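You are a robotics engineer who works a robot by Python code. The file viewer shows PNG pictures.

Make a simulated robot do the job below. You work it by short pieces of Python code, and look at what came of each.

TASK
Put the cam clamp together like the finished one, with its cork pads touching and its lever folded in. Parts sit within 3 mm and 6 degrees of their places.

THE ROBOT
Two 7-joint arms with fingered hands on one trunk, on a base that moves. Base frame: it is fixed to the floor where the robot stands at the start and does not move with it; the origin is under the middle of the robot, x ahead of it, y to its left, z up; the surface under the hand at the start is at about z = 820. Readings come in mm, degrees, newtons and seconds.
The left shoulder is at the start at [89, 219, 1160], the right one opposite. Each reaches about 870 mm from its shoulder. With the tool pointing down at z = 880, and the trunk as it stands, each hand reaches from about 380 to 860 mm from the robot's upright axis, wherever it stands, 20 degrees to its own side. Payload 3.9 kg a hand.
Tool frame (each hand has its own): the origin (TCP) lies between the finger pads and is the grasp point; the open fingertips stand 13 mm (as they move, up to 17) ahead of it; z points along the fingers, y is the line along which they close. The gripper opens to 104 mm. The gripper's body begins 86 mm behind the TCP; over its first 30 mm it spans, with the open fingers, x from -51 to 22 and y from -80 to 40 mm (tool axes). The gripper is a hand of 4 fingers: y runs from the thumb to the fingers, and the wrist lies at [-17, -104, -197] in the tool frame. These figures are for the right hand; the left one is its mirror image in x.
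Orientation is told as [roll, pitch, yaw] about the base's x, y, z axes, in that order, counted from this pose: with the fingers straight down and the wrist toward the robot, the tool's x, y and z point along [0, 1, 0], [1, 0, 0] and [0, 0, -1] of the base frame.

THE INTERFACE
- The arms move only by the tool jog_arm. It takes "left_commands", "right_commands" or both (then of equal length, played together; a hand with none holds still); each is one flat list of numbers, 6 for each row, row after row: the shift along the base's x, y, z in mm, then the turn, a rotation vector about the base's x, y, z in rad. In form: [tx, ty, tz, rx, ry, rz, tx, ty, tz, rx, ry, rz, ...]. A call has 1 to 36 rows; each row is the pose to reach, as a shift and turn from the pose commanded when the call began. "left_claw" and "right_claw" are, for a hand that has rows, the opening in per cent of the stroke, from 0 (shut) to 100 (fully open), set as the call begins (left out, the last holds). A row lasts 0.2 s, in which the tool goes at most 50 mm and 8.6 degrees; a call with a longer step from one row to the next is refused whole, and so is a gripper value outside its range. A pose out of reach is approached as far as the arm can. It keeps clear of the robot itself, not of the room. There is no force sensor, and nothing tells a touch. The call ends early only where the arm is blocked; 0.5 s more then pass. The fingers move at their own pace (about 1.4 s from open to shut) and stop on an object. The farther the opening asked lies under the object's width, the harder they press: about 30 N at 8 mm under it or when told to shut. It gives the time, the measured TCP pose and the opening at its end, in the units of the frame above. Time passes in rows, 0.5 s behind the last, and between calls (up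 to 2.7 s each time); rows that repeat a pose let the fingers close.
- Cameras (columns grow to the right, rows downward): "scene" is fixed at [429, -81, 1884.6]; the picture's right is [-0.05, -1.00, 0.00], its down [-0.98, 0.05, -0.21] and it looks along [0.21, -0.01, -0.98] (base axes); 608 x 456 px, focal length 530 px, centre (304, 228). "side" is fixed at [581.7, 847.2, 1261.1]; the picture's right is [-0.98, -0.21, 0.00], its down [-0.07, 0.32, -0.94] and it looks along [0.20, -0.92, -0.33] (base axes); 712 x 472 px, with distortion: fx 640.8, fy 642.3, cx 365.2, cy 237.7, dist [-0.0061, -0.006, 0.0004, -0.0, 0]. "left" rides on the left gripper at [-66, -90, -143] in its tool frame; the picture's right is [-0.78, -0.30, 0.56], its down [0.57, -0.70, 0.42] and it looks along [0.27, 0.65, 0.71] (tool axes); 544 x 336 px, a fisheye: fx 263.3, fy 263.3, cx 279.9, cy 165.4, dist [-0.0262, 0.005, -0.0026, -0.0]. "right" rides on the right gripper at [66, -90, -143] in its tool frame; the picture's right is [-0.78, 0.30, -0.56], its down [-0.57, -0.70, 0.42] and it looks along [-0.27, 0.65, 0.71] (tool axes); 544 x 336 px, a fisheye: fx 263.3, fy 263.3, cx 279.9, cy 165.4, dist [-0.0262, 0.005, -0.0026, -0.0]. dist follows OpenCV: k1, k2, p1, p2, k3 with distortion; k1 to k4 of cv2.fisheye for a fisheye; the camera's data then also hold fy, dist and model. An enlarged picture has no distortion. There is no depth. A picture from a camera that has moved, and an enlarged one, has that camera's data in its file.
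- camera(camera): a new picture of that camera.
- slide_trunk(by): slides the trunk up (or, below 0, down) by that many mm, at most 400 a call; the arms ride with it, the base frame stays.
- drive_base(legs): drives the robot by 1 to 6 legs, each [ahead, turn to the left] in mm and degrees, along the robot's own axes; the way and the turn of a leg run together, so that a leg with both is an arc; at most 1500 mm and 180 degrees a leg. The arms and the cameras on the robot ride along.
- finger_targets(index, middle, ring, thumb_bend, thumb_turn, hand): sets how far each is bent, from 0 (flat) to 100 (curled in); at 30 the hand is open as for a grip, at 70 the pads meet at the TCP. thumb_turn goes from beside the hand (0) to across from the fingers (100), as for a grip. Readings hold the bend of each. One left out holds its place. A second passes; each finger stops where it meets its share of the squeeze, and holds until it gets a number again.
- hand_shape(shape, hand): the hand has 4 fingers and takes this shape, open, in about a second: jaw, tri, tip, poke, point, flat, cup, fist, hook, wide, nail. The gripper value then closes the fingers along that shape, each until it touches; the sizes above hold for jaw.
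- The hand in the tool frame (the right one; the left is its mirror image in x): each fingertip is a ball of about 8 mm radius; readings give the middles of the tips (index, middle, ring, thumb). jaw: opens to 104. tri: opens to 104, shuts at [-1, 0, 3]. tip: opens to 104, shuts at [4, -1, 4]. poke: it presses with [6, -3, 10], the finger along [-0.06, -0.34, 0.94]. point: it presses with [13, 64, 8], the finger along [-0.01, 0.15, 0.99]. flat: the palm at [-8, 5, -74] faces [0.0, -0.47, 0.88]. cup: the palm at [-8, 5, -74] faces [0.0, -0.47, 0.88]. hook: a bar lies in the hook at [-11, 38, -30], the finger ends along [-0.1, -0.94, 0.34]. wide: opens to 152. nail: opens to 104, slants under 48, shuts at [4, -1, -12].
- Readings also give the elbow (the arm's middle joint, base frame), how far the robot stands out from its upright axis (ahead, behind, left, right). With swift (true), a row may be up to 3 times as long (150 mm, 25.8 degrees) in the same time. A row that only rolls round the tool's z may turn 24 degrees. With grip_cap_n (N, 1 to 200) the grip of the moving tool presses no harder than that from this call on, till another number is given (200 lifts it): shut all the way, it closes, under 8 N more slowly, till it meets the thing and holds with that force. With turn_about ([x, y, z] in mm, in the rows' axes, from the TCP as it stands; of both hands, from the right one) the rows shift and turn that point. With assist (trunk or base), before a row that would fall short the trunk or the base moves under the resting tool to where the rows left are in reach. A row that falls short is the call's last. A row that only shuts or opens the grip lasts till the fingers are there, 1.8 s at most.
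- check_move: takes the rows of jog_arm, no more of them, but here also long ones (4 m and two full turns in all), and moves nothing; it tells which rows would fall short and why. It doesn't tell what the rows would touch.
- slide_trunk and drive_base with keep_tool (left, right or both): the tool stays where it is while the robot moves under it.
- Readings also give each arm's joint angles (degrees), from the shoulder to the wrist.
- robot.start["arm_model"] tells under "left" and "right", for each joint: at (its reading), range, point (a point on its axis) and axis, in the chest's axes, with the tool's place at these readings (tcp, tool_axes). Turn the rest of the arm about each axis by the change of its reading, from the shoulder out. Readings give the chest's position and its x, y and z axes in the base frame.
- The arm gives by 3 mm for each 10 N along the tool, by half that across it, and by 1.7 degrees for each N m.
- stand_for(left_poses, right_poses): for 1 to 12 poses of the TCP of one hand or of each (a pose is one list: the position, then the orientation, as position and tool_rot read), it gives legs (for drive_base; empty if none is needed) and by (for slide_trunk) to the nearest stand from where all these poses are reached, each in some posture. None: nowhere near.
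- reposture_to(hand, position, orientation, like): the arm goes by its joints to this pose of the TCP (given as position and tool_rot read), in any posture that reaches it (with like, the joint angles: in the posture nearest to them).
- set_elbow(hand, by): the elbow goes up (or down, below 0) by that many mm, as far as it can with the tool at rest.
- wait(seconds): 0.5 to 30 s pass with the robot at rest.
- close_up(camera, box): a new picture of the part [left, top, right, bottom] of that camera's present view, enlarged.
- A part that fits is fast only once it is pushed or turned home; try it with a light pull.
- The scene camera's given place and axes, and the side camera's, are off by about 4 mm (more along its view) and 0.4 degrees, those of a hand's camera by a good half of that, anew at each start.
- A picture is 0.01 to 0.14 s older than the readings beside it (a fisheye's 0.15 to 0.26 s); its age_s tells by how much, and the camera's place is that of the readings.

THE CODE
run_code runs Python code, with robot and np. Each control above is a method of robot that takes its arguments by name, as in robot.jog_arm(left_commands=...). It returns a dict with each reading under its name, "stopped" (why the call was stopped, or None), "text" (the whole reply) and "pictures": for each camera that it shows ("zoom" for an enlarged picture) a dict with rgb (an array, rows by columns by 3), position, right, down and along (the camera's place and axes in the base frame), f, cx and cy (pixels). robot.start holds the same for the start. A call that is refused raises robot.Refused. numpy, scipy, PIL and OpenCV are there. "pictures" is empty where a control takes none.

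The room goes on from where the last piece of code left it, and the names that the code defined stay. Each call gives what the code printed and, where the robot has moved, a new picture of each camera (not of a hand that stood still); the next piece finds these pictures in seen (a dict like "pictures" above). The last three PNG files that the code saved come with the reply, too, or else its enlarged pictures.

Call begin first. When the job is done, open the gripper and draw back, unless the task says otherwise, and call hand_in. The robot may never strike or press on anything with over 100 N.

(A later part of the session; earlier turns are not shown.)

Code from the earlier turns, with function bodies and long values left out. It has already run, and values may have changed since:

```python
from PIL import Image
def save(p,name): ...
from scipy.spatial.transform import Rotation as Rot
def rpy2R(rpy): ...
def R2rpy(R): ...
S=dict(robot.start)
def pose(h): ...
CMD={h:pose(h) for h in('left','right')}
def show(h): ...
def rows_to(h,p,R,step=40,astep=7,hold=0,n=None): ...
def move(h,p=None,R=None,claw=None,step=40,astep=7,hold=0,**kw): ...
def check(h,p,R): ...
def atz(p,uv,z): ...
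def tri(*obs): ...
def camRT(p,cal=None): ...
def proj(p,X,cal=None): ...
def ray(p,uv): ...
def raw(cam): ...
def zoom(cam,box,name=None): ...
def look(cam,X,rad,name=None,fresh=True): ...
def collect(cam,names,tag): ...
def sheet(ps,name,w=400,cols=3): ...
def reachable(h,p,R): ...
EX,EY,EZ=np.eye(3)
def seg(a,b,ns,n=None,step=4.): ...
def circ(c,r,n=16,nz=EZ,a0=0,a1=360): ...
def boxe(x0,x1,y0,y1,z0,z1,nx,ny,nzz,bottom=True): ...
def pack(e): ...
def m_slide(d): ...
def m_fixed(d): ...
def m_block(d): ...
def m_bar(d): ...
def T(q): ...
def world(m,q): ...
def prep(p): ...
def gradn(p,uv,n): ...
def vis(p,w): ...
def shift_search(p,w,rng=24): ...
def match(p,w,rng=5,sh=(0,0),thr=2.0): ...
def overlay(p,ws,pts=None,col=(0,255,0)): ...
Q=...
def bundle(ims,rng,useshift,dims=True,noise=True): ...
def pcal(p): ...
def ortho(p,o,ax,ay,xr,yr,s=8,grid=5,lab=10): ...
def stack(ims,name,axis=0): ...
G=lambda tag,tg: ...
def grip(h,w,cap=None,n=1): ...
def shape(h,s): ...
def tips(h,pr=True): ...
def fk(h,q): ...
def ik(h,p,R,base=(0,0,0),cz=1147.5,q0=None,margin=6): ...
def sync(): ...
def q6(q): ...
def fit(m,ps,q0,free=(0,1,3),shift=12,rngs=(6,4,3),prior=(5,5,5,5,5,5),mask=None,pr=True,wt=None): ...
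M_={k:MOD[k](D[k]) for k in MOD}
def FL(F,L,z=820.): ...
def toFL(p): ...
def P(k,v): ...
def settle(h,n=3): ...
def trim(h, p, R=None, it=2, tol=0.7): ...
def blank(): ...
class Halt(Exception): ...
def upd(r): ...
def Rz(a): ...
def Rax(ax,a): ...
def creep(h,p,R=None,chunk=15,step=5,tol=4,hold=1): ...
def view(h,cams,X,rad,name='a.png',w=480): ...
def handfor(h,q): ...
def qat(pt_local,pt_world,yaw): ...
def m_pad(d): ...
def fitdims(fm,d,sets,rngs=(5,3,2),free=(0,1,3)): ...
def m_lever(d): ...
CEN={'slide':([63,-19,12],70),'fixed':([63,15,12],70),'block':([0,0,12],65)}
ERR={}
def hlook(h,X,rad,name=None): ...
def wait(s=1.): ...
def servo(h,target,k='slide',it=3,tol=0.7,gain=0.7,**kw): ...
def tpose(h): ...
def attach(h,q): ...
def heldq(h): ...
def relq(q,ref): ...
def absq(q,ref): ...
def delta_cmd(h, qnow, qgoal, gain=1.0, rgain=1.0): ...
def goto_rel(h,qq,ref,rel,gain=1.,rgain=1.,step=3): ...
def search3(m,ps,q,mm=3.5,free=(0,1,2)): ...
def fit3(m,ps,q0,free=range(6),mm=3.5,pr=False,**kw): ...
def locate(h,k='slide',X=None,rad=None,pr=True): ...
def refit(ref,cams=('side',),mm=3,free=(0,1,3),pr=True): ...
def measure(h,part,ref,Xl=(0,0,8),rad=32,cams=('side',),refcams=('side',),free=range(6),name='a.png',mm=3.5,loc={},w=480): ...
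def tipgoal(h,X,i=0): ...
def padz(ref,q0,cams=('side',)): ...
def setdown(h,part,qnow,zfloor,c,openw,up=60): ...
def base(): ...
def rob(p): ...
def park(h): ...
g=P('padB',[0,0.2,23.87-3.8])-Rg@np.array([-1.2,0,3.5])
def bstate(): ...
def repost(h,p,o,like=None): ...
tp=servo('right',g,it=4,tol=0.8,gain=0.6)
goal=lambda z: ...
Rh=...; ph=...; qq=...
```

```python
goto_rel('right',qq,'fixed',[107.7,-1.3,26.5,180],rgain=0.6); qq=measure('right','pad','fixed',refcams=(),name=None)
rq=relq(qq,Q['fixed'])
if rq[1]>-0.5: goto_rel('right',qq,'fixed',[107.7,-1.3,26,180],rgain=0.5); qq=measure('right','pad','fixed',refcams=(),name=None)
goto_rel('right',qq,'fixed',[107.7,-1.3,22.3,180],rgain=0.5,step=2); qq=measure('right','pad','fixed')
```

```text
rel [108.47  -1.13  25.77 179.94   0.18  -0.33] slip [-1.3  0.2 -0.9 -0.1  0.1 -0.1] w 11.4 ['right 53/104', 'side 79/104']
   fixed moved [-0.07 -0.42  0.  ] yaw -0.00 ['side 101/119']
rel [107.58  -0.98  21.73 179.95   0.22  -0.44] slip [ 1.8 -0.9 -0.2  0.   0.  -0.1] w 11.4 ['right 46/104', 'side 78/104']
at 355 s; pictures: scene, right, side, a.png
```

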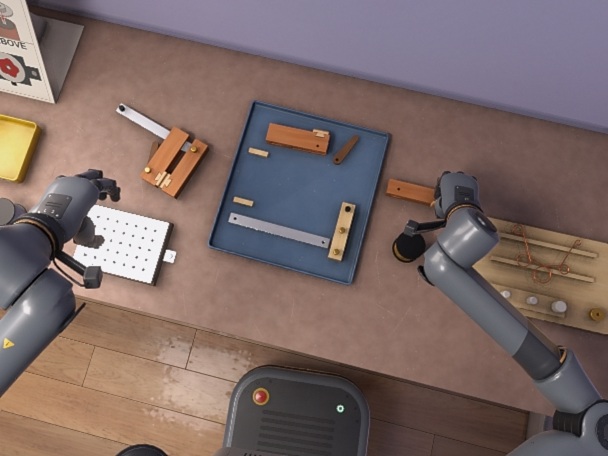

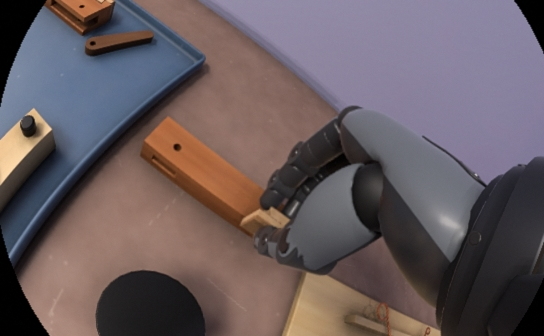

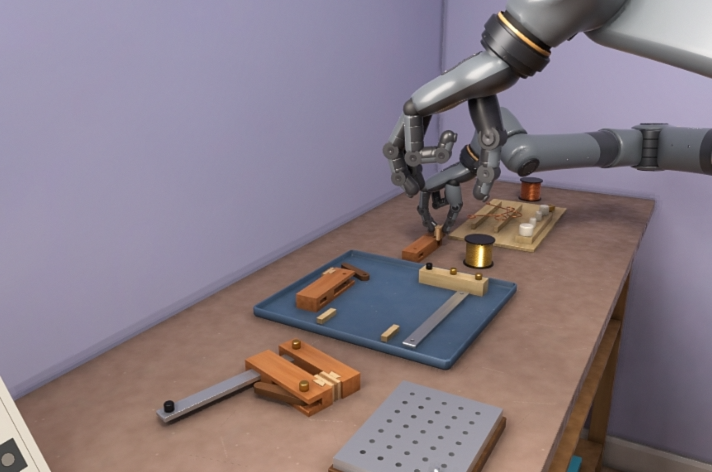

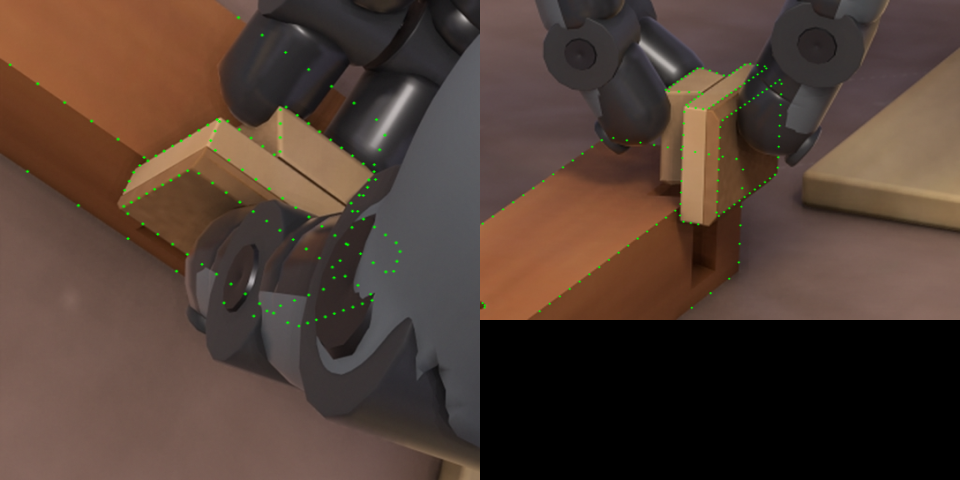

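```python
goto_rel('right',qq,'fixed',[107.7,-0.3,19,180],rgain=0.5,step=1.5); qq=measure('right','pad','fixed',name=None)
rq=relq(qq,Q['fixed'])
if abs(rq[0]-107.7)<1.1 and rq[1]>-1.2 and rq[2]<20.3:
    goto_rel('right',qq,'fixed',[107.7,-0.3,16.3,180],rgain=0.3,step=1.5)
qq=measure('right','pad','fixed')
```

```text
rel [108.36  -0.58  18.98 179.96   0.16   0.07] slip [-0.3 -1.6 -0.6  0.1  0.1  0.1] w 11.5 ['right 48/104', 'side 73/104']
rel [107.37  -0.58  16.27 179.89   0.15   0.24] slip [ 0.8  3.4  1.6 -0.1 -0.   0.2] w 11.5 ['right 52/104', 'side 77/104']
at 358 s; pictures: scene, right, side, a.png
```

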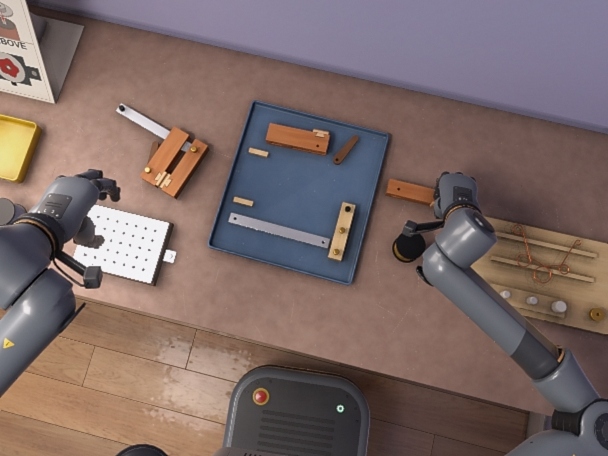

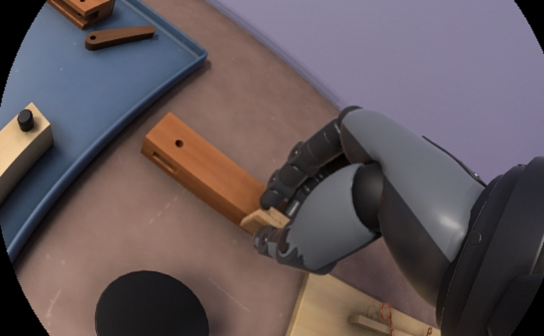

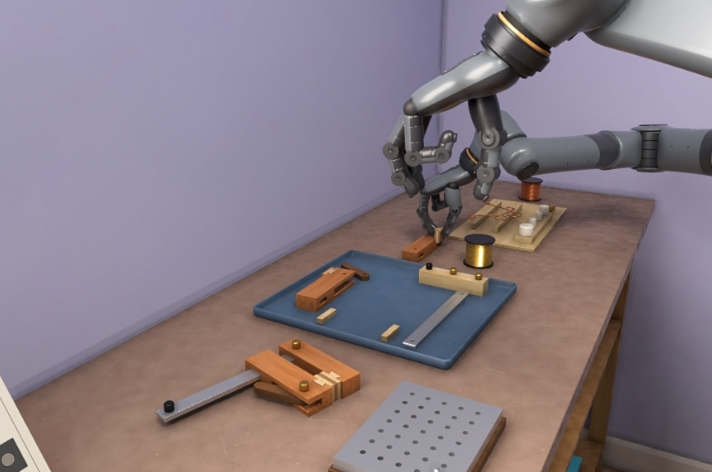

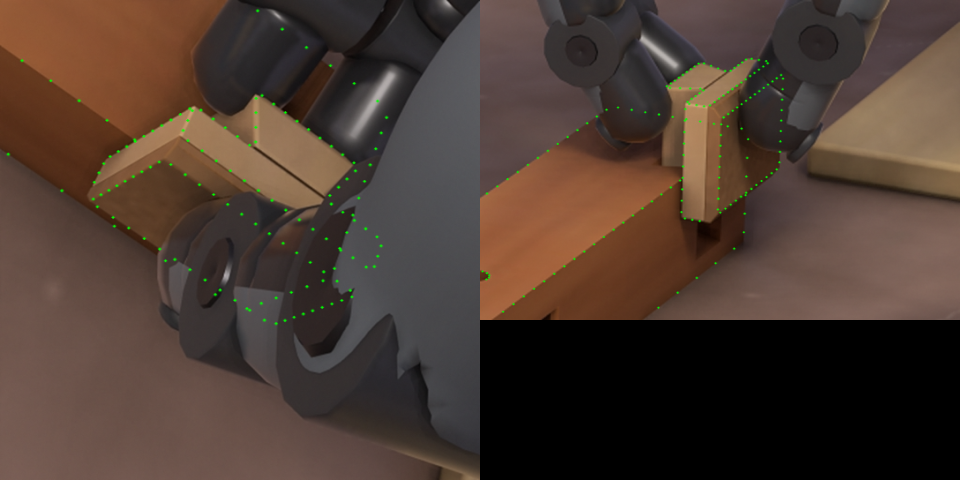

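```python
MOUNT={'left':np.array([-66,-90,-143.]),'right':np.array([66,-90,-143.])}
for i in range(3):
    wait(.5); r=robot.camera(camera='right'); p=r['pictures']['right']; pm,Rm=pose('right'); print(pm,(p['position']-pm)@Rm, r.get('right_position'))
grip('right',18,n=3); wait(.6)
ps=view('right',['right','side'],P('fixed',[107.7,0,22]),32)
```

```text
[ 679.5 -363.1  859.2] [  68.63  -89.72 -144.44] None
[ 679.5 -363.1  859.3] [  68.63  -89.72 -144.34] None
[ 679.5 -363.1  859.3] [  68.63  -89.72 -144.44] None
at 362 s; pictures: scene, right, side, a.png
```

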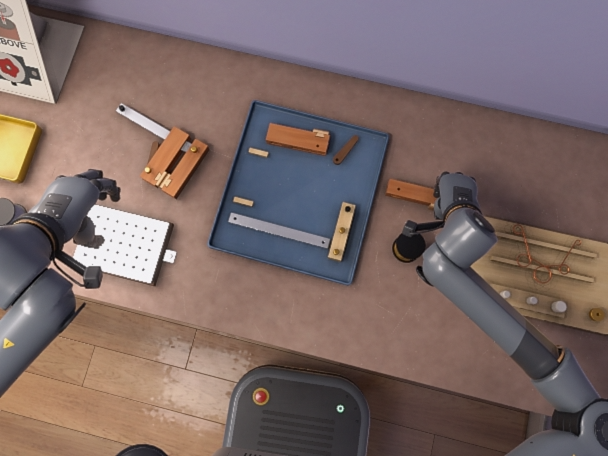

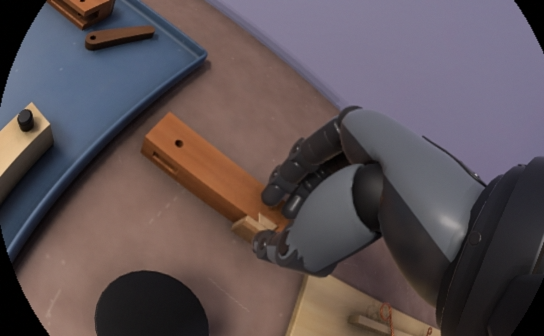

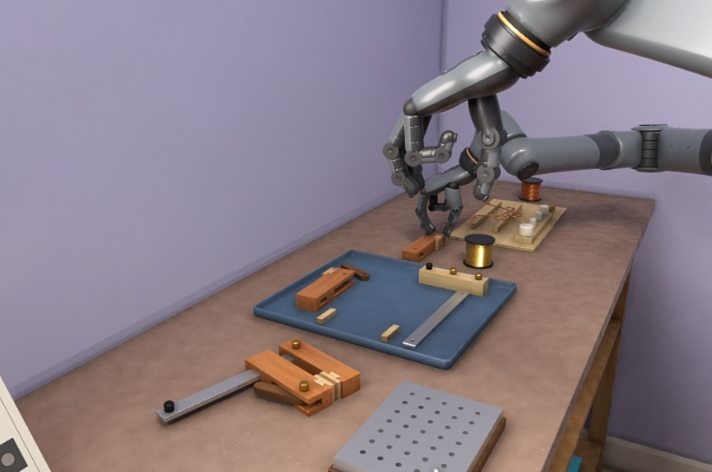

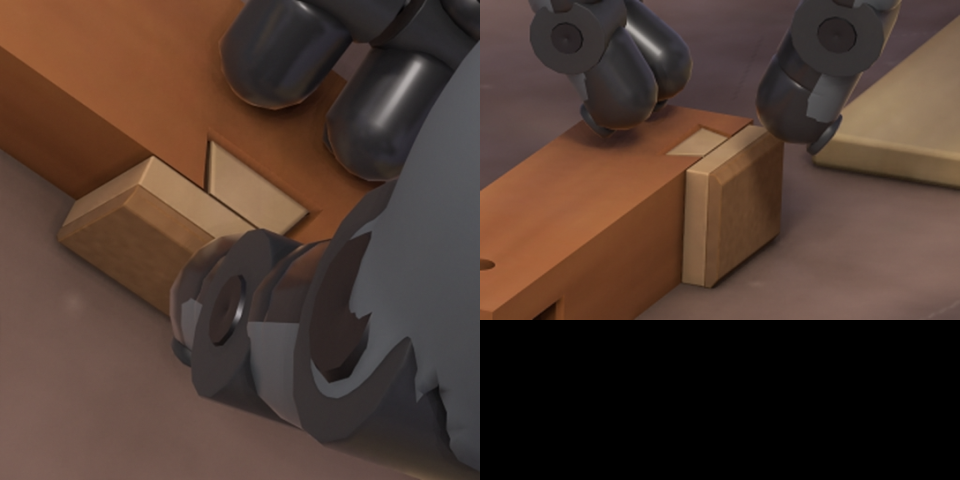

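```python
RD={'L1':([660.4,89.3,959.8],[-.1,.1,-17.2]),'L2':([610.3,-1.7,959.8],[-.1,-.2,9.9]),'L3':([640.7,68.4,934.4],[-.1,-.4,-55.1]),'L4':([600.4,58,1000.7],[-20.1,.1,-10.1]),'L5':([639.4,78.3,988.7],[-.1,20,14.8]),'L6':([621.5,59,930.4],[15,-14.9,-19.7]),
'R1':([661.3,-227.6,970.8],[.1,0,9.9]),'R2':([620.7,-169.2,960.2],[-.3,-.3,-15]),'R3':([659.6,-230.1,950.4],[-.1,0,50.1]),'R4':([598.3,-199.6,999.2],[19.9,-.2,.1]),'R5':([659.2,-240.6,1000.5],[-.1,20.1,-15]),'R6':([640.5,-219,950],[-11.9,-11.9,10]),'R7':([731,-428.4,971.8],[-.4,-.1,-9.7])}
MM={}
for h,c in(('left','L'),('right','R')):
    rs=[];os_=[]
    for t,(pp,o) in RD.items():
        if t[0]!=c: continue
        p=G(t,'slide'); M,o_=camRT(p,np.zeros(6)); R=rpy2R(o); rs.append(R.T@M); os_.append((o_-pp)@R)
    MM[h]=Rot.from_matrix(rs).mean().as_matrix(); print(h,np.mean(os_,0),np.std(os_,0),np.degrees((Rot.from_matrix(rs)*Rot.from_matrix(MM[h]).inv()).as_rotvec()).std(0))
TP={}
def locate(h,k='slide',X=None,rad=None,pr=True):
    p=look(h,P(k,CEN[k][0] if X is None else X),rad or CEN[k][1])
    q=fit3(M_[k],[p],Q[k],free=(0,1,2),mm=3); e=q[:3]-Q[k][:3]
    ERR[h]=e; M,o=camRT(p,np.zeros(6)); R=M@MM[h].T; tp=o-e-R@MOUNT[h]; TP[h]=(tp-CMD[h][0],R@CMD[h][1].T)
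    if pr or np.linalg.norm(e)>3: print('true',tp,'pic err',e,'true-cmd',TP[h][0],fit3.stat)
    return tp
def tpose(h):
    d,dR=TP.get(h,(np.zeros(3),np.eye(3))); return CMD[h][0]+d,dR@CMD[h][1]
def tips(h):
    p,R=tpose(h); return np.array(S[h+'_fingertips'])@R.T+p
grip('right',26,n=2)
creep('right',CMD['right'][0]+[0,0,15],chunk=15,step=4); wait(.5); refit('fixed'); locate('right','fixed')
for dv in [(0,-1,0),(0,-1,0),(0,0,1),(0,0,1),(-1,0,0),(1,0,0),(0,2,0),(0,0,20)]:
    move('right',CMD['right'][0]+dv,hold=1,step=5); wait(.5); print(dv,end=' '); locate('right','fixed')
blank()
```

```text
left [ -66.12  -90.17 -144.71] [0.44 0.67 0.39] [0.08 0.07 0.06]
right [  66.54  -90.67 -143.37] [0.52 0.48 0.77] [0.1  0.14 0.09]
true [ 680.27 -362.92  875.25] pic err [-0.17  1.07  0.45] true-cmd [ 0.17 -0.18 -0.  ] ['right 99/107']
(0, -1, 0) true [ 680.3  -362.87  875.11] pic err [-0.2   1.03  0.57] true-cmd [ 0.19  0.87 -0.14] ['right 100/107']
(0, -1, 0) true [ 680.43 -363.95  874.93] pic err [-0.38  0.67 -0.45] true-cmd [ 0.32  0.78 -0.32] ['right 99/107']
(0, 0, 1) true [ 680.62 -364.07  876.79] pic err [0.98 1.03 0.14] true-cmd [0.52 0.66 0.55] ['right 99/107']
(0, 0, 1) true [ 680.63 -363.97  877.66] pic err [-0.18  0.61  0.11] true-cmd [0.53 0.77 0.41] ['right 99/107']
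(-1, 0, 0) true [ 679.87 -363.91  877.5 ] pic err [-0.53  0.45 -0.18] true-cmd [0.77 0.82 0.25] ['right 99/107']
(1, 0, 0) true [ 680.69 -364.02  877.41] pic err [-1.41 -0.04 -0.03] true-cmd [0.58 0.72 0.16] ['right 98/107']
(0, 2, 0) true [ 680.9  -362.12  877.14] pic err [-0.21  0.32  0.76] true-cmd [ 0.79  0.62 -0.11] ['right 97/107']
(0, 0, 20) true [ 680.41 -362.12  896.72] pic err [-1.06  0.81  0.66] true-cmd [ 0.3   0.62 -0.53] ['right 94/107']
at 373 s; pictures: scene, right, side, z.png
```

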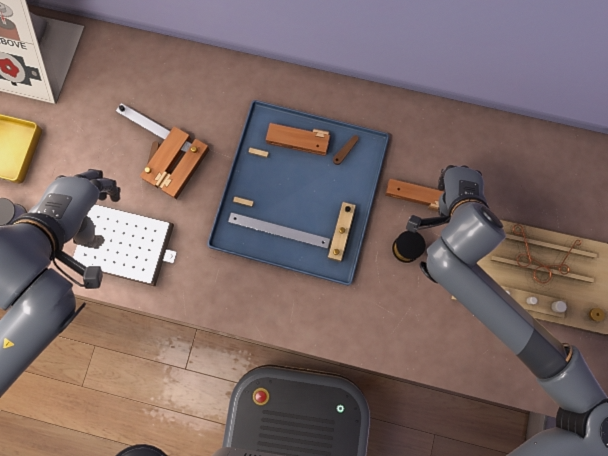

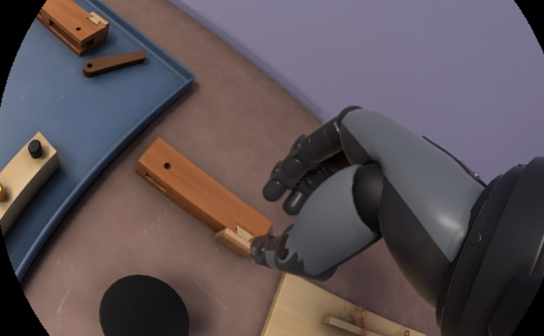

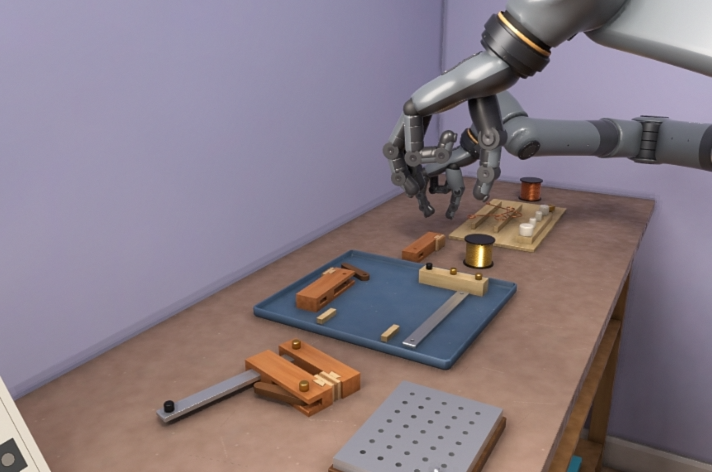

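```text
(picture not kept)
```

```python
MOUNT={'left':np.array([-66.3,-90.4,-143.5]),'right':np.array([66.3,-90.4,-143.45])}
move('right',[700,-400,960],[0,0,-5],step=15,astep=3); wait(.5); refit('fixed',('side','scene')); locate('right','fixed')
X=P('fixed',[107.7,0,20]); ps=[hlook('right',X,32),look('side',X,32)]
qq=fit3(M_['pad'],ps,absq([107.7,-0.5,0,180],Q['fixed']),pr=True); print('pad B',relq(qq,Q['fixed']))
hole=P('slide',[107.83,-27.61,0]); print('hole',hole,toFL(hole))
for hd in(-11,-3,5):
    b=(103,-28,hd); out=[]
    for th in(40,60,90):
        dr=Q['slide'][3]-th; out.append(ik('right',hole+Rz(dr)@[50,0,22],[0,0,dr+90],b,1046))
    print(hd,out,ik('right',[825,-198,838],[0,0,48],b,1046))
pt=look('scene',FL(725,125,830),235); 
im=ortho(pt,FL(0,0,833),FL(0,-1,0),FL(1,0,0),(-290,50),(545,905),2.6,grid=10,lab=50); Image.fromarray(im).save('a.png')
pr_=look('side',FL(670,262,830),45); im=ortho(pr_,FL(0,275,0),FL(-1,0,0),EZ,(-715,-625),(812,860),8,grid=2,lab=10); Image.fromarray(im).save('b.png')
```

```text
fixed moved [0.05 0.39 0.  ] yaw 0.02 ['side 101/119', 'scene 108/119']
true [ 699.89 -399.02  959.15] pic err [ 0.08  0.29 -0.3 ] true-cmd [-0.11  0.98 -0.85] ['right 102/107']
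fit [ 678.6  -363.43  820.26   72.57    0.07   -0.01] d [ 0.1  0.4  0.3 -0.5  0.1 -0. ] ['right 90/91', 'side 95/104']
pad B [107.25  -0.52   0.26 179.54   0.07  -0.01]
hole [ 815.58 -126.45  824.4 ] [818.28 107.54]
-11 [(0.0, array([  77.,   16.,  -65.,   67.,   40., -102.,  103.])), (0.0, array([  84.,    7.,  -69.,   52.,   49., -108.,  119.])), (22.2, array([  99.,   -9.,  -97.,   21.,   90., -105.,  138.]))] (0.0, array([ 72.,  23., -42.,  52.,  75., -68., -27.]))
-3 [(0.0, array([  69.,   27.,  -58.,   79.,   35., -108.,  104.])), (0.0, array([  85.,   26.,  -78.,   70.,   62., -109.,  130.])), (0.4, array([  98.,   -2., -103.,   21.,   96., -109.,  138.]))] (0.0, array([ 59.,  30., -28.,  67.,  65., -75., -22.]))
5 [(0.0, array([  66.,   43.,  -61.,   91.,   43., -109.,  111.])), (0.0, array([  84.,   41.,  -81.,   83.,   68., -109.,  136.])), (0.0, array([  98.,   26.,  -99.,   57.,   98., -109.,  156.]))] (0.0, array([ 51.,  47., -30.,  79.,  73., -71., -16.]))
at 375 s; pictures: scene, right, side, a.png, b.png
```

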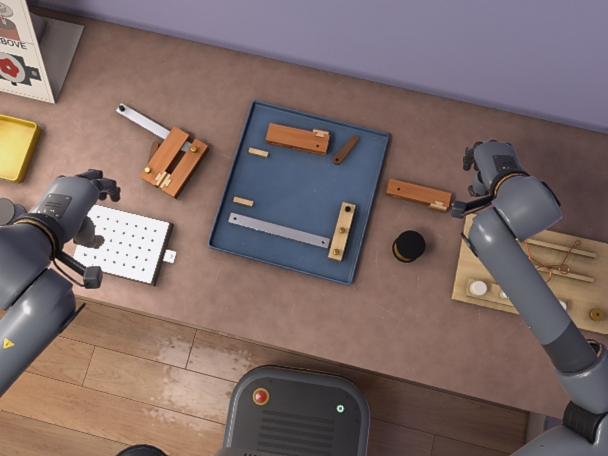

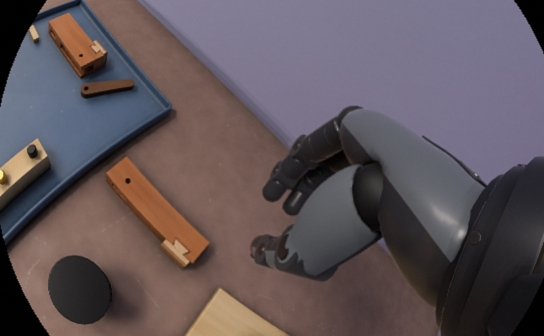

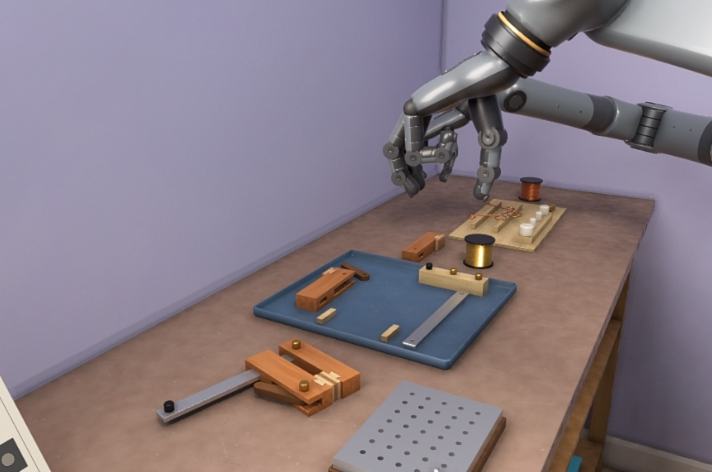

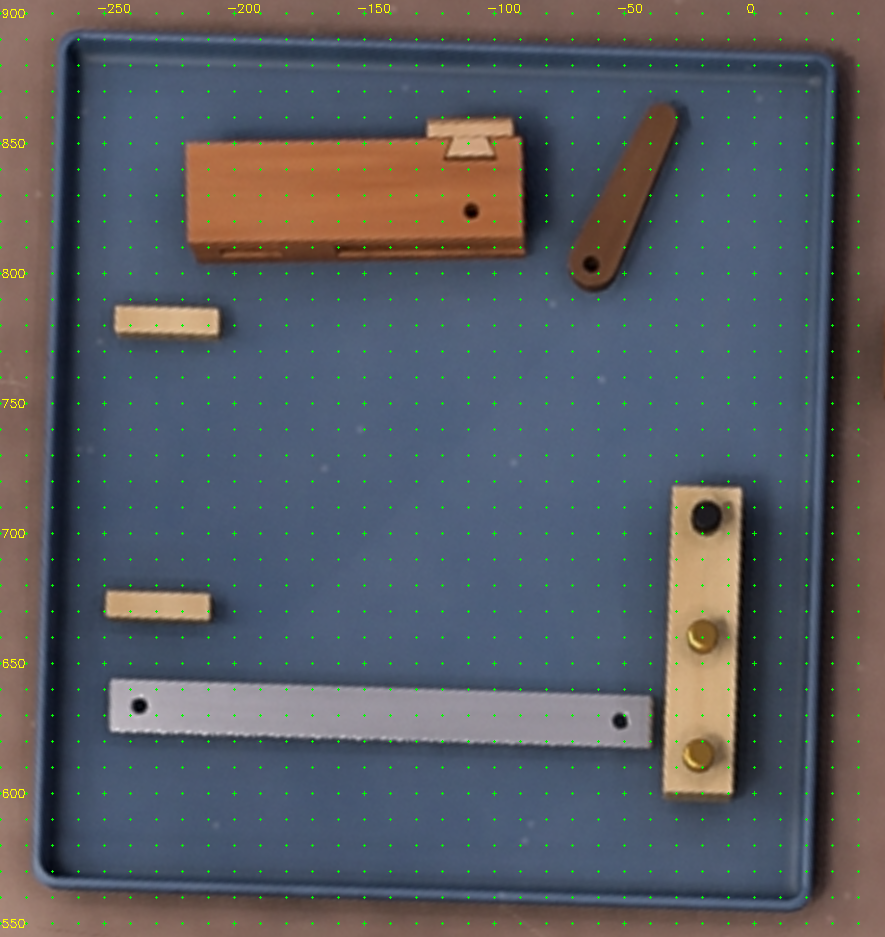

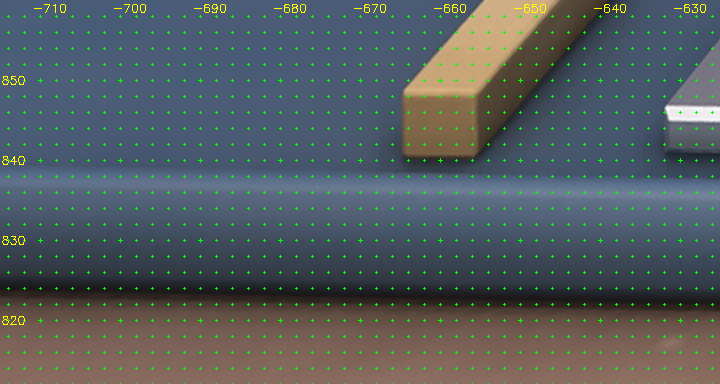

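```python
upd(robot.drive_base(legs=[[0,8]])); sync(); TP.clear(); print(S['robot x, y, heading'])
grip('right',52,n=2)
Rg=rpy2R([0,0,Q['slide'][3]+90]); g=P('slide',[48,-18.8,14.5+3.5]); print(g)
assert reachable('right',g+[0,0,70],Rg)
move('right',g+[0,0,70],Rg,step=15,astep=3); print(S['right_joint angles']); assert reachable('right',g,Rg)
creep('right',g+[0,0,22],chunk=16); wait(.5); tp=locate('right')
creep('right',CMD['right'][0]+(g-tp),chunk=11,step=4); wait(.5); locate('right')
grip('right',0,cap=14); wait(.5); print(S['right_grip_width'],S['right_fingertips'])
assert 29<S['right_grip_width']<40
attach('right',Q['slide'])
creep('right',CMD['right'][0]+[0,0,22],chunk=11,step=4)
ph,Rh=handfor('right',qat([63,-19,0],FL(747,140,845),-72))
if reachable('right',ph,Rh): move('right',ph,Rh,step=8,astep=2,hold=2)
wait(.5); print(S['right_joint angles'])
q0=heldq('right'); X=P(q0,[63,-19,12]); ps=[look('side',X,75),look('scene',X,75),look('right',X,70)]
qq=fit3(M_['slide'],ps[:2],q0,pr=True,mm=4); attach('right',qq)
sheet([overlay(p,[world(M_['slide'],qq)]) for p in ps],'a.png',480,3)
```

```text
[103.3, -29.8, -3.0]
[839.91 -71.08 842.4 ]
[82.7, 24.4, -63.1, 66.3, 47.5, -82.4, 68.9]
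true [839.64 -70.98 864.97] pic err [-1.03  0.86  0.29] true-cmd [-0.28  0.11  0.57] ['right 67/113']
true [840.2  -70.69 842.31] pic err [-0.28 -0.29 -0.27] true-cmd [0.01 0.5  0.48] ['right 68/113']
31.7 [[9.3, 23.4, 4.1], [-11.6, 22.1, 4.6], [-30.3, -7.1, -63.1], [0.1, -26.1, 3.2]]
[68.9, 40.7, -61.2, 97.8, 51.3, -70.4, 49.8]
fit [753.54  -9.32 846.42 -72.93  -0.16   0.16] d [-1.1 -0.2  1.2 -1.2 -0.1  0.5] ['side 94/119', 'scene 48/101']
at 398 s; pictures: scene, right, left, side, a.png
```

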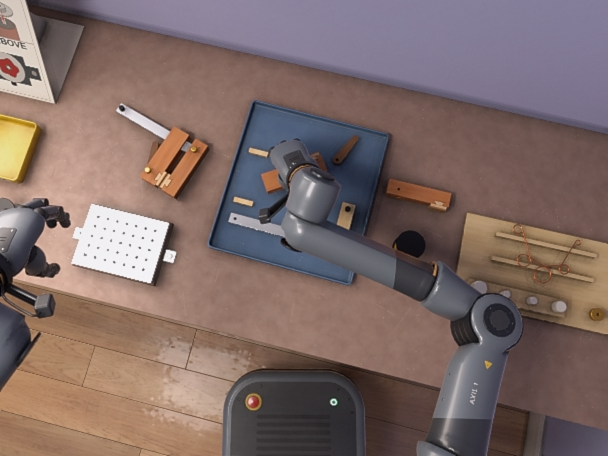

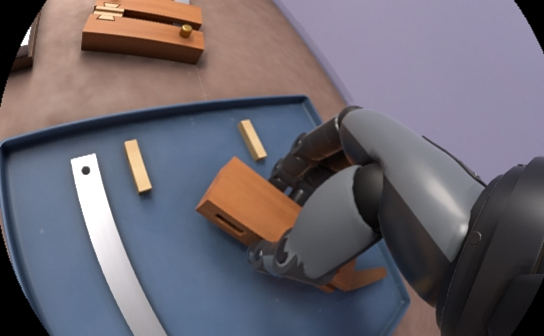

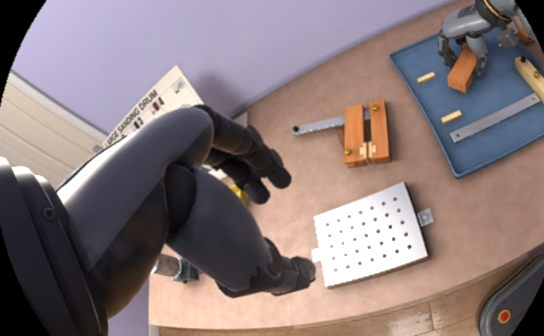

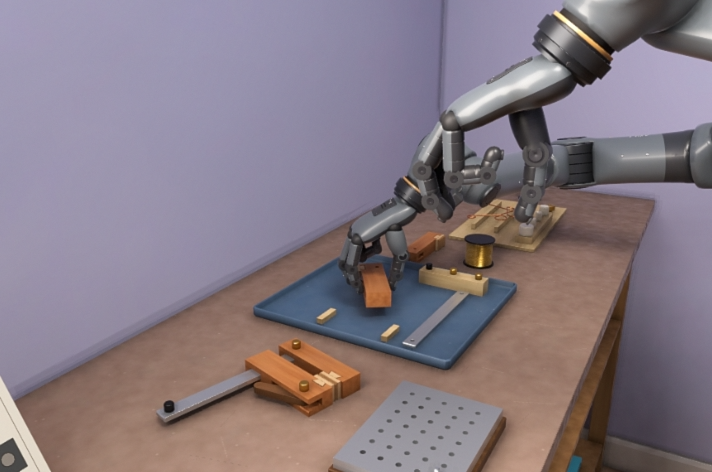

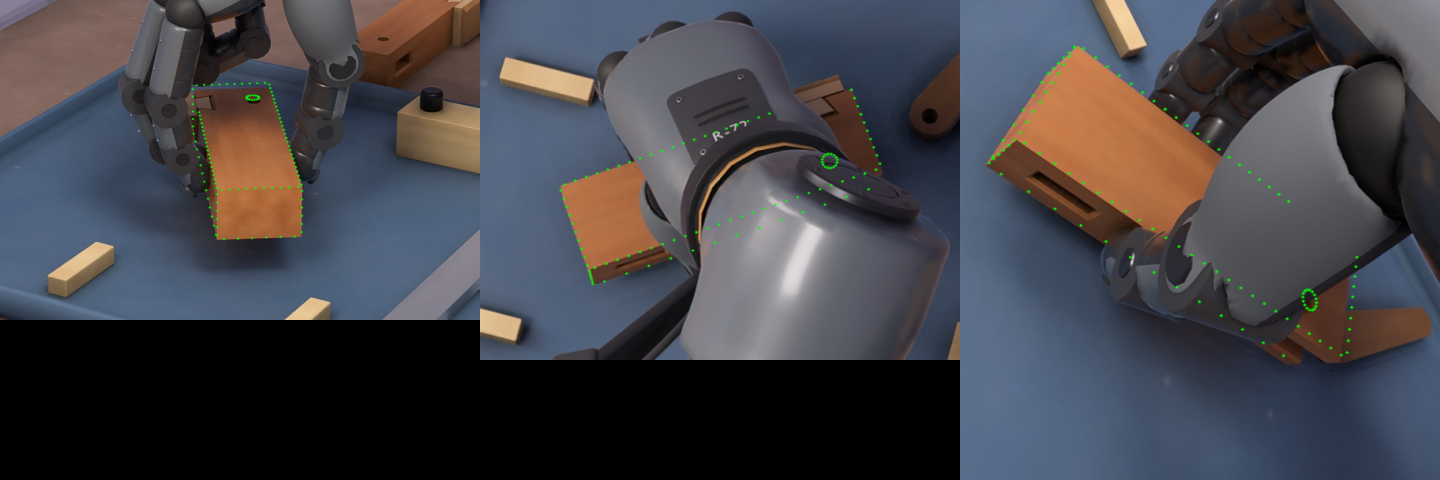

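```python
p_,R_=delta_cmd('right',qq,qat([63,-19,0],FL(750,138,845),-82)); move('right',p_,R_,step=5,astep=2,hold=1); qq=heldq('right')
setdown('right','slide',qq,824.4,[63,-19,0],52,up=55)
Rg=rpy2R([0,0,Q['lever'][3]+90]); g=P('lever',[48,0,0])-Rg@np.array([-1.2,0,0]); g[2]=824.3+15.2; print(g)
grip('right',26,n=2)
assert reachable('right',g+[0,0,58],Rg)
move('right',g+[0,0,58],Rg,step=10,astep=3,hold=1); print(S['right_joint angles']); assert reachable('right',g,Rg)
wait(.5); refit('slide',('side','scene'),mm=4); locate('right')
creep('right',g+[0,0,14],chunk=15); wait(.5); tp=locate('right')
ps=[hlook('right',P('lever',[30,0,5]),48),look('side',P('lever',[30,0,5]),48)]
fit3(M_['lever'],ps,Q['lever'],free=(0,1,3),pr=True)
sheet([overlay(p,[world(M_['lever'],Q['lever'])],tips('right')) for p in ps],'a.png',540,2)
```

```text
right [758.7 -63.6 842. ] [-0.5 -0.2  9.2] w 31.1 cmd [758.94 -63.23 840.78] [-0.46 -0.2   9.25] t 403.9
[ 823.34 -196.76  839.5 ]
[72.5, 44.5, -49.6, 69.4, 87.2, -67.5, -16.4]
   slide moved [ 0.35 -0.88  0.  ] yaw 0.68 ['side 99/100', 'scene 101/101']
true [ 823.13 -195.35  898.86] pic err [ 1.45 -0.48 -0.72] true-cmd [-0.21  1.41  1.36] ['right 111/113']
true [ 823.24 -196.35  854.63] pic err [ 1.49  0.06 -0.42] true-cmd [-0.1   0.41  1.13] ['right 110/113']
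fit [ 788.61 -165.46  824.3   -41.92    0.      0.  ] d [ 0.1 -0.   0.   0.1  0.   0. ] ['right 68/88', 'side 50/88']
at 418 s; pictures: scene, right, side, a.png
```

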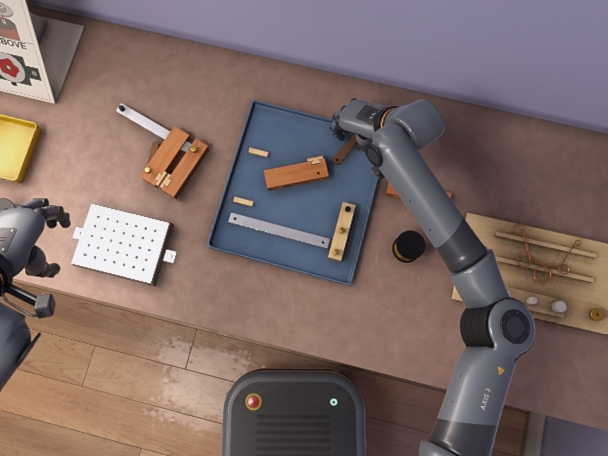

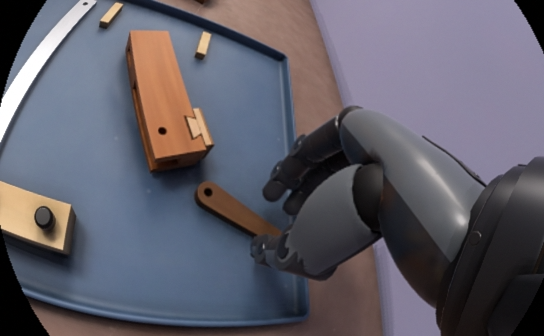

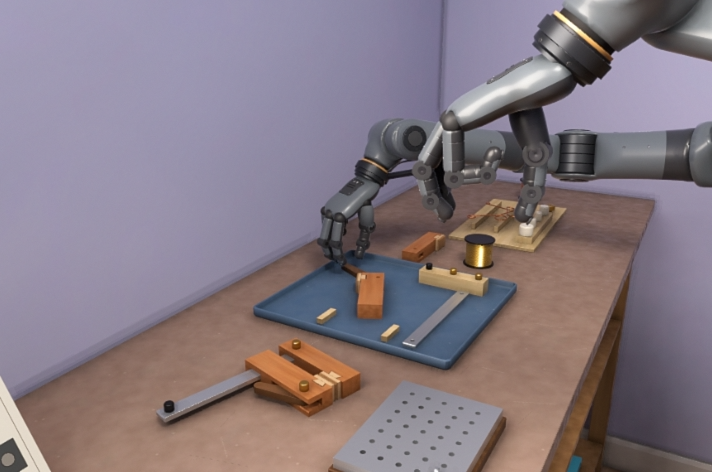

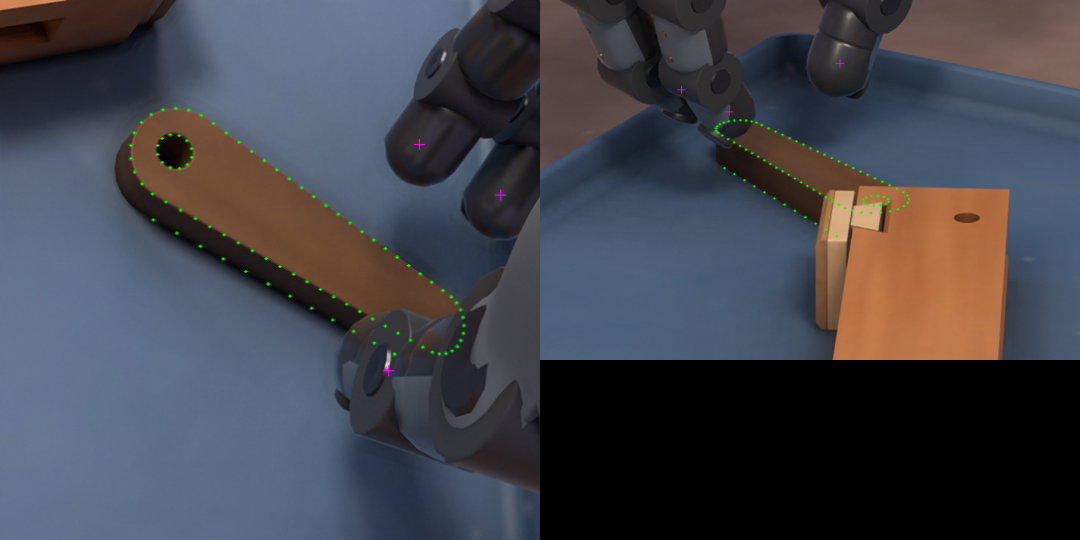

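```python
R_=Rax(CMD['right'][1][:,0],-3)@CMD['right'][1]
t_=np.array([[8.5,15,4.4],[0,-15,2.5]]); 
if (t_@R_.T)[1,2]-(t_@R_.T)[0,2]>1.9: R_=Rax(CMD['right'][1][:,0],3)@CMD['right'][1]
print((t_@R_.T)[:,2])
g[2]=824.3+14.3
move('right',None,R_,astep=1.5)
creep('right',CMD['right'][0]+(g-tp)+[0,0,3],chunk=7,step=3); wait(.5); tp=locate('right')
move('right',CMD['right'][0]+(g-tp),step=1.5,hold=1); wait(.5); tp=locate('right'); print(tips('right'))
grip('right',0,cap=6); wait(.5); print(S['right_grip_width'],S['right_fingertips']); locate('right')
attach('right',Q['lever'])
qq=measure('right','lever','slide',Xl=(22,0,5),rad=45,refcams=(),name=None); print(qq)
creep('right',CMD['right'][0]+[0,0,14],chunk=7,step=3)
qq=measure('right','lever','slide',Xl=(22,0,5),rad=45,refcams=()); print(qq)
```

```text
[-3.61 -3.28]
true [ 822.86 -195.35  841.94] pic err [ 1.33 -0.88 -1.52] true-cmd [-0.59  1.82  1.48] ['right 113/113']
true [ 823.67 -197.73  838.71] pic err [-0.47  0.67  0.41] true-cmd [-0.26  0.84  1.59] ['right 112/113']
[[ 830.07 -176.46  835.88]
 [ 845.93 -188.89  835.98]
 [ 839.44 -224.79  892.61]
 [ 810.12 -213.65  834.38]]
9.8 [[8.2, 13.3, 3.8], [-11.4, 11.0, 4.4], [-29.9, -7.4, -61.6], [-0.5, -14.0, 3.5]]
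true [ 823.72 -197.69  838.75] pic err [-0.46  0.61  0.33] true-cmd [-0.21  0.89  1.63] ['right 112/113']
rel [153.3   -3.23  -0.06  38.17  -0.31  -0.04] slip [-0.3 -0.3  0.1 -1.2 -0.3 -0. ] w 9.8 ['right 63/88', 'side 43/88']
[ 788.17 -165.81  824.34  -43.15   -0.31   -0.04]
rel [152.48  -5.56  11.48  38.17   5.52   0.04] slip [-1.3  1.  -1.2 -0.   5.9  0.1] w 8.6 ['right 35/88', 'side 23/88']
[ 785.74 -165.35  835.88  -43.15    5.52    0.04]
at 428 s; pictures: scene, right, side, a.png
```

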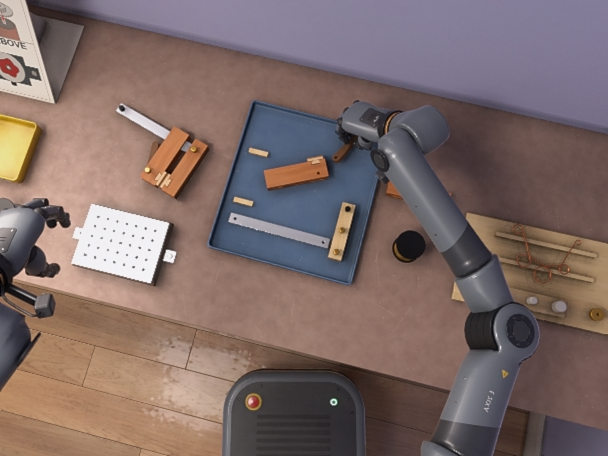

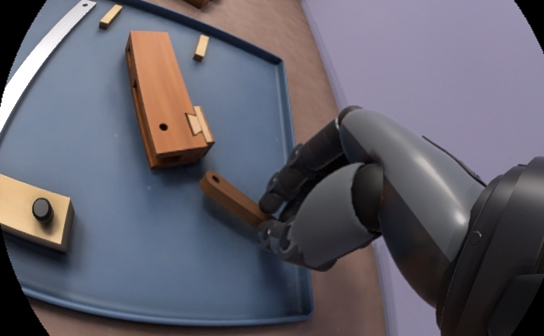

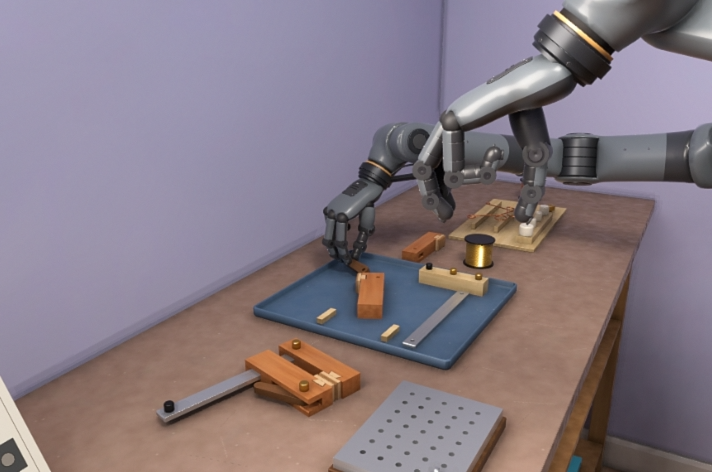

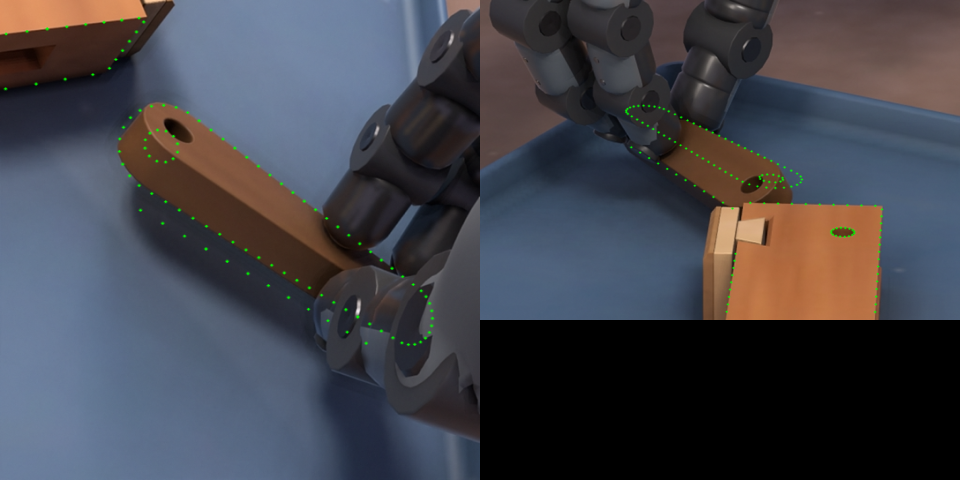

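```python
ps=[hlook('right',P(qq,[22,0,5]),45),look('side',P(qq,[22,0,5]),45)]
def rollq(q,c,ax,a):
    R,t=T(q); R2=R@Rax(ax,a); t2=t+R@np.array(c,float)-R2@np.array(c,float); e=Rot.from_matrix(R2).as_euler('xyz',degrees=True); return np.r_[t2,e[2],e[0],e[1]]
best=None
for a in(-50,-40,-30):
    q=fit3(M_['lever'],ps,rollq(qq,[0,0,4.5],EX,a),pr=True); n=sum(int(s.split()[1].split('/')[0]) for s in fit3.stat)
    if best is None or n>best[0]: best=(n,q)
qq=best[1]; w=world(M_['lever'],qq)[0]; print('lowest',w[:,2].min(),S['right_fingertips'])
sheet([overlay(p,[world(M_['lever'],qq)]) for p in ps],'a.png',480,2)
```

```text
fit [ 782.22 -166.19  835.59  -44.26  -44.04   -0.56] d [-1.1  1.8 -1.6 -1.1  0.4 -0.6] ['right 26/88', 'side 26/88']
fit [ 786.87 -165.86  835.98  -44.55  -29.06   -0.18] d [ 3.2  1.7 -0.7 -1.4  5.4 -0.2] ['right 65/88', 'side 66/88']
fit [ 786.88 -165.86  835.98  -44.57  -29.03   -0.18] d [ 2.7  1.2 -0.3 -1.4 -4.6 -0.2] ['right 65/88', 'side 66/88']
lowest 831.5218764612625 [[8.1, 10.6, 2.7], [-10.7, 10.0, 3.8], [-30.0, -3.3, -65.0], [-0.3, -11.3, 1.7]]
at 428 s; pictures: a.png
```

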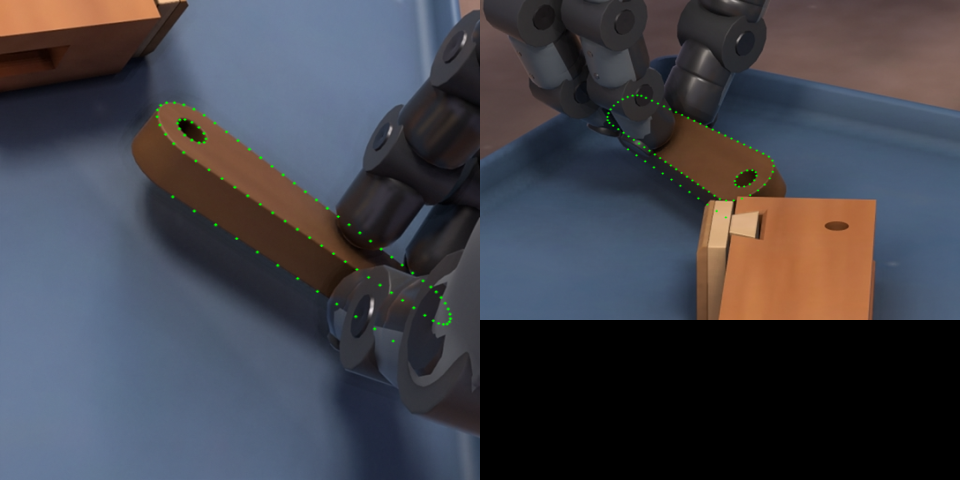

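```python
creep('right',CMD['right'][0]+[0,0,-8],chunk=4,step=2); wait(.5)
grip('right',24,n=4); creep('right',CMD['right'][0]+[0,0,35],chunk=18,step=5)
shape('right','nail'); grip('right',24,n=3); wait(.5); print(S['right_fingertips']); locate('right')
q0=np.r_[787,-166,824.3,-44.]
ps=[hlook('right',P(q0,[30,0,5]),50),look('side',P(q0,[30,0,5]),50),look('scene',P(q0,[30,0,5]),50)]
Q['lever']=fit3(M_['lever'],ps,q0,free=(0,1,3),mm=6,pr=True)
sheet([overlay(p,[world(M_['lever'],Q['lever'])],tips('right')) for p in ps],'a.png',480,3)
p=look('side',tips('right')[[0,3]].mean(0)+[0,0,8],45); Image.fromarray(overlay(p,[],tips('right'))).save('b.png')
```

```text
[[9.2, 19.3, -12.1], [-11.1, -3.4, -45.4], [-30.3, -6.9, -53.4], [1.0, -20.5, -12.6]]
true [ 823.55 -198.46  878.57] pic err [-0.88 -0.25 -0.06] true-cmd [-0.37  0.12  0.44] ['right 111/113']
fit [ 787.16 -167.57  824.3   -40.2     0.      0.  ] d [ 0.2 -1.6  0.   3.8  0.   0. ] ['right 76/88', 'side 61/88', 'scene 84/88']
at 439 s; pictures: scene, right, side, a.png, b.png
```

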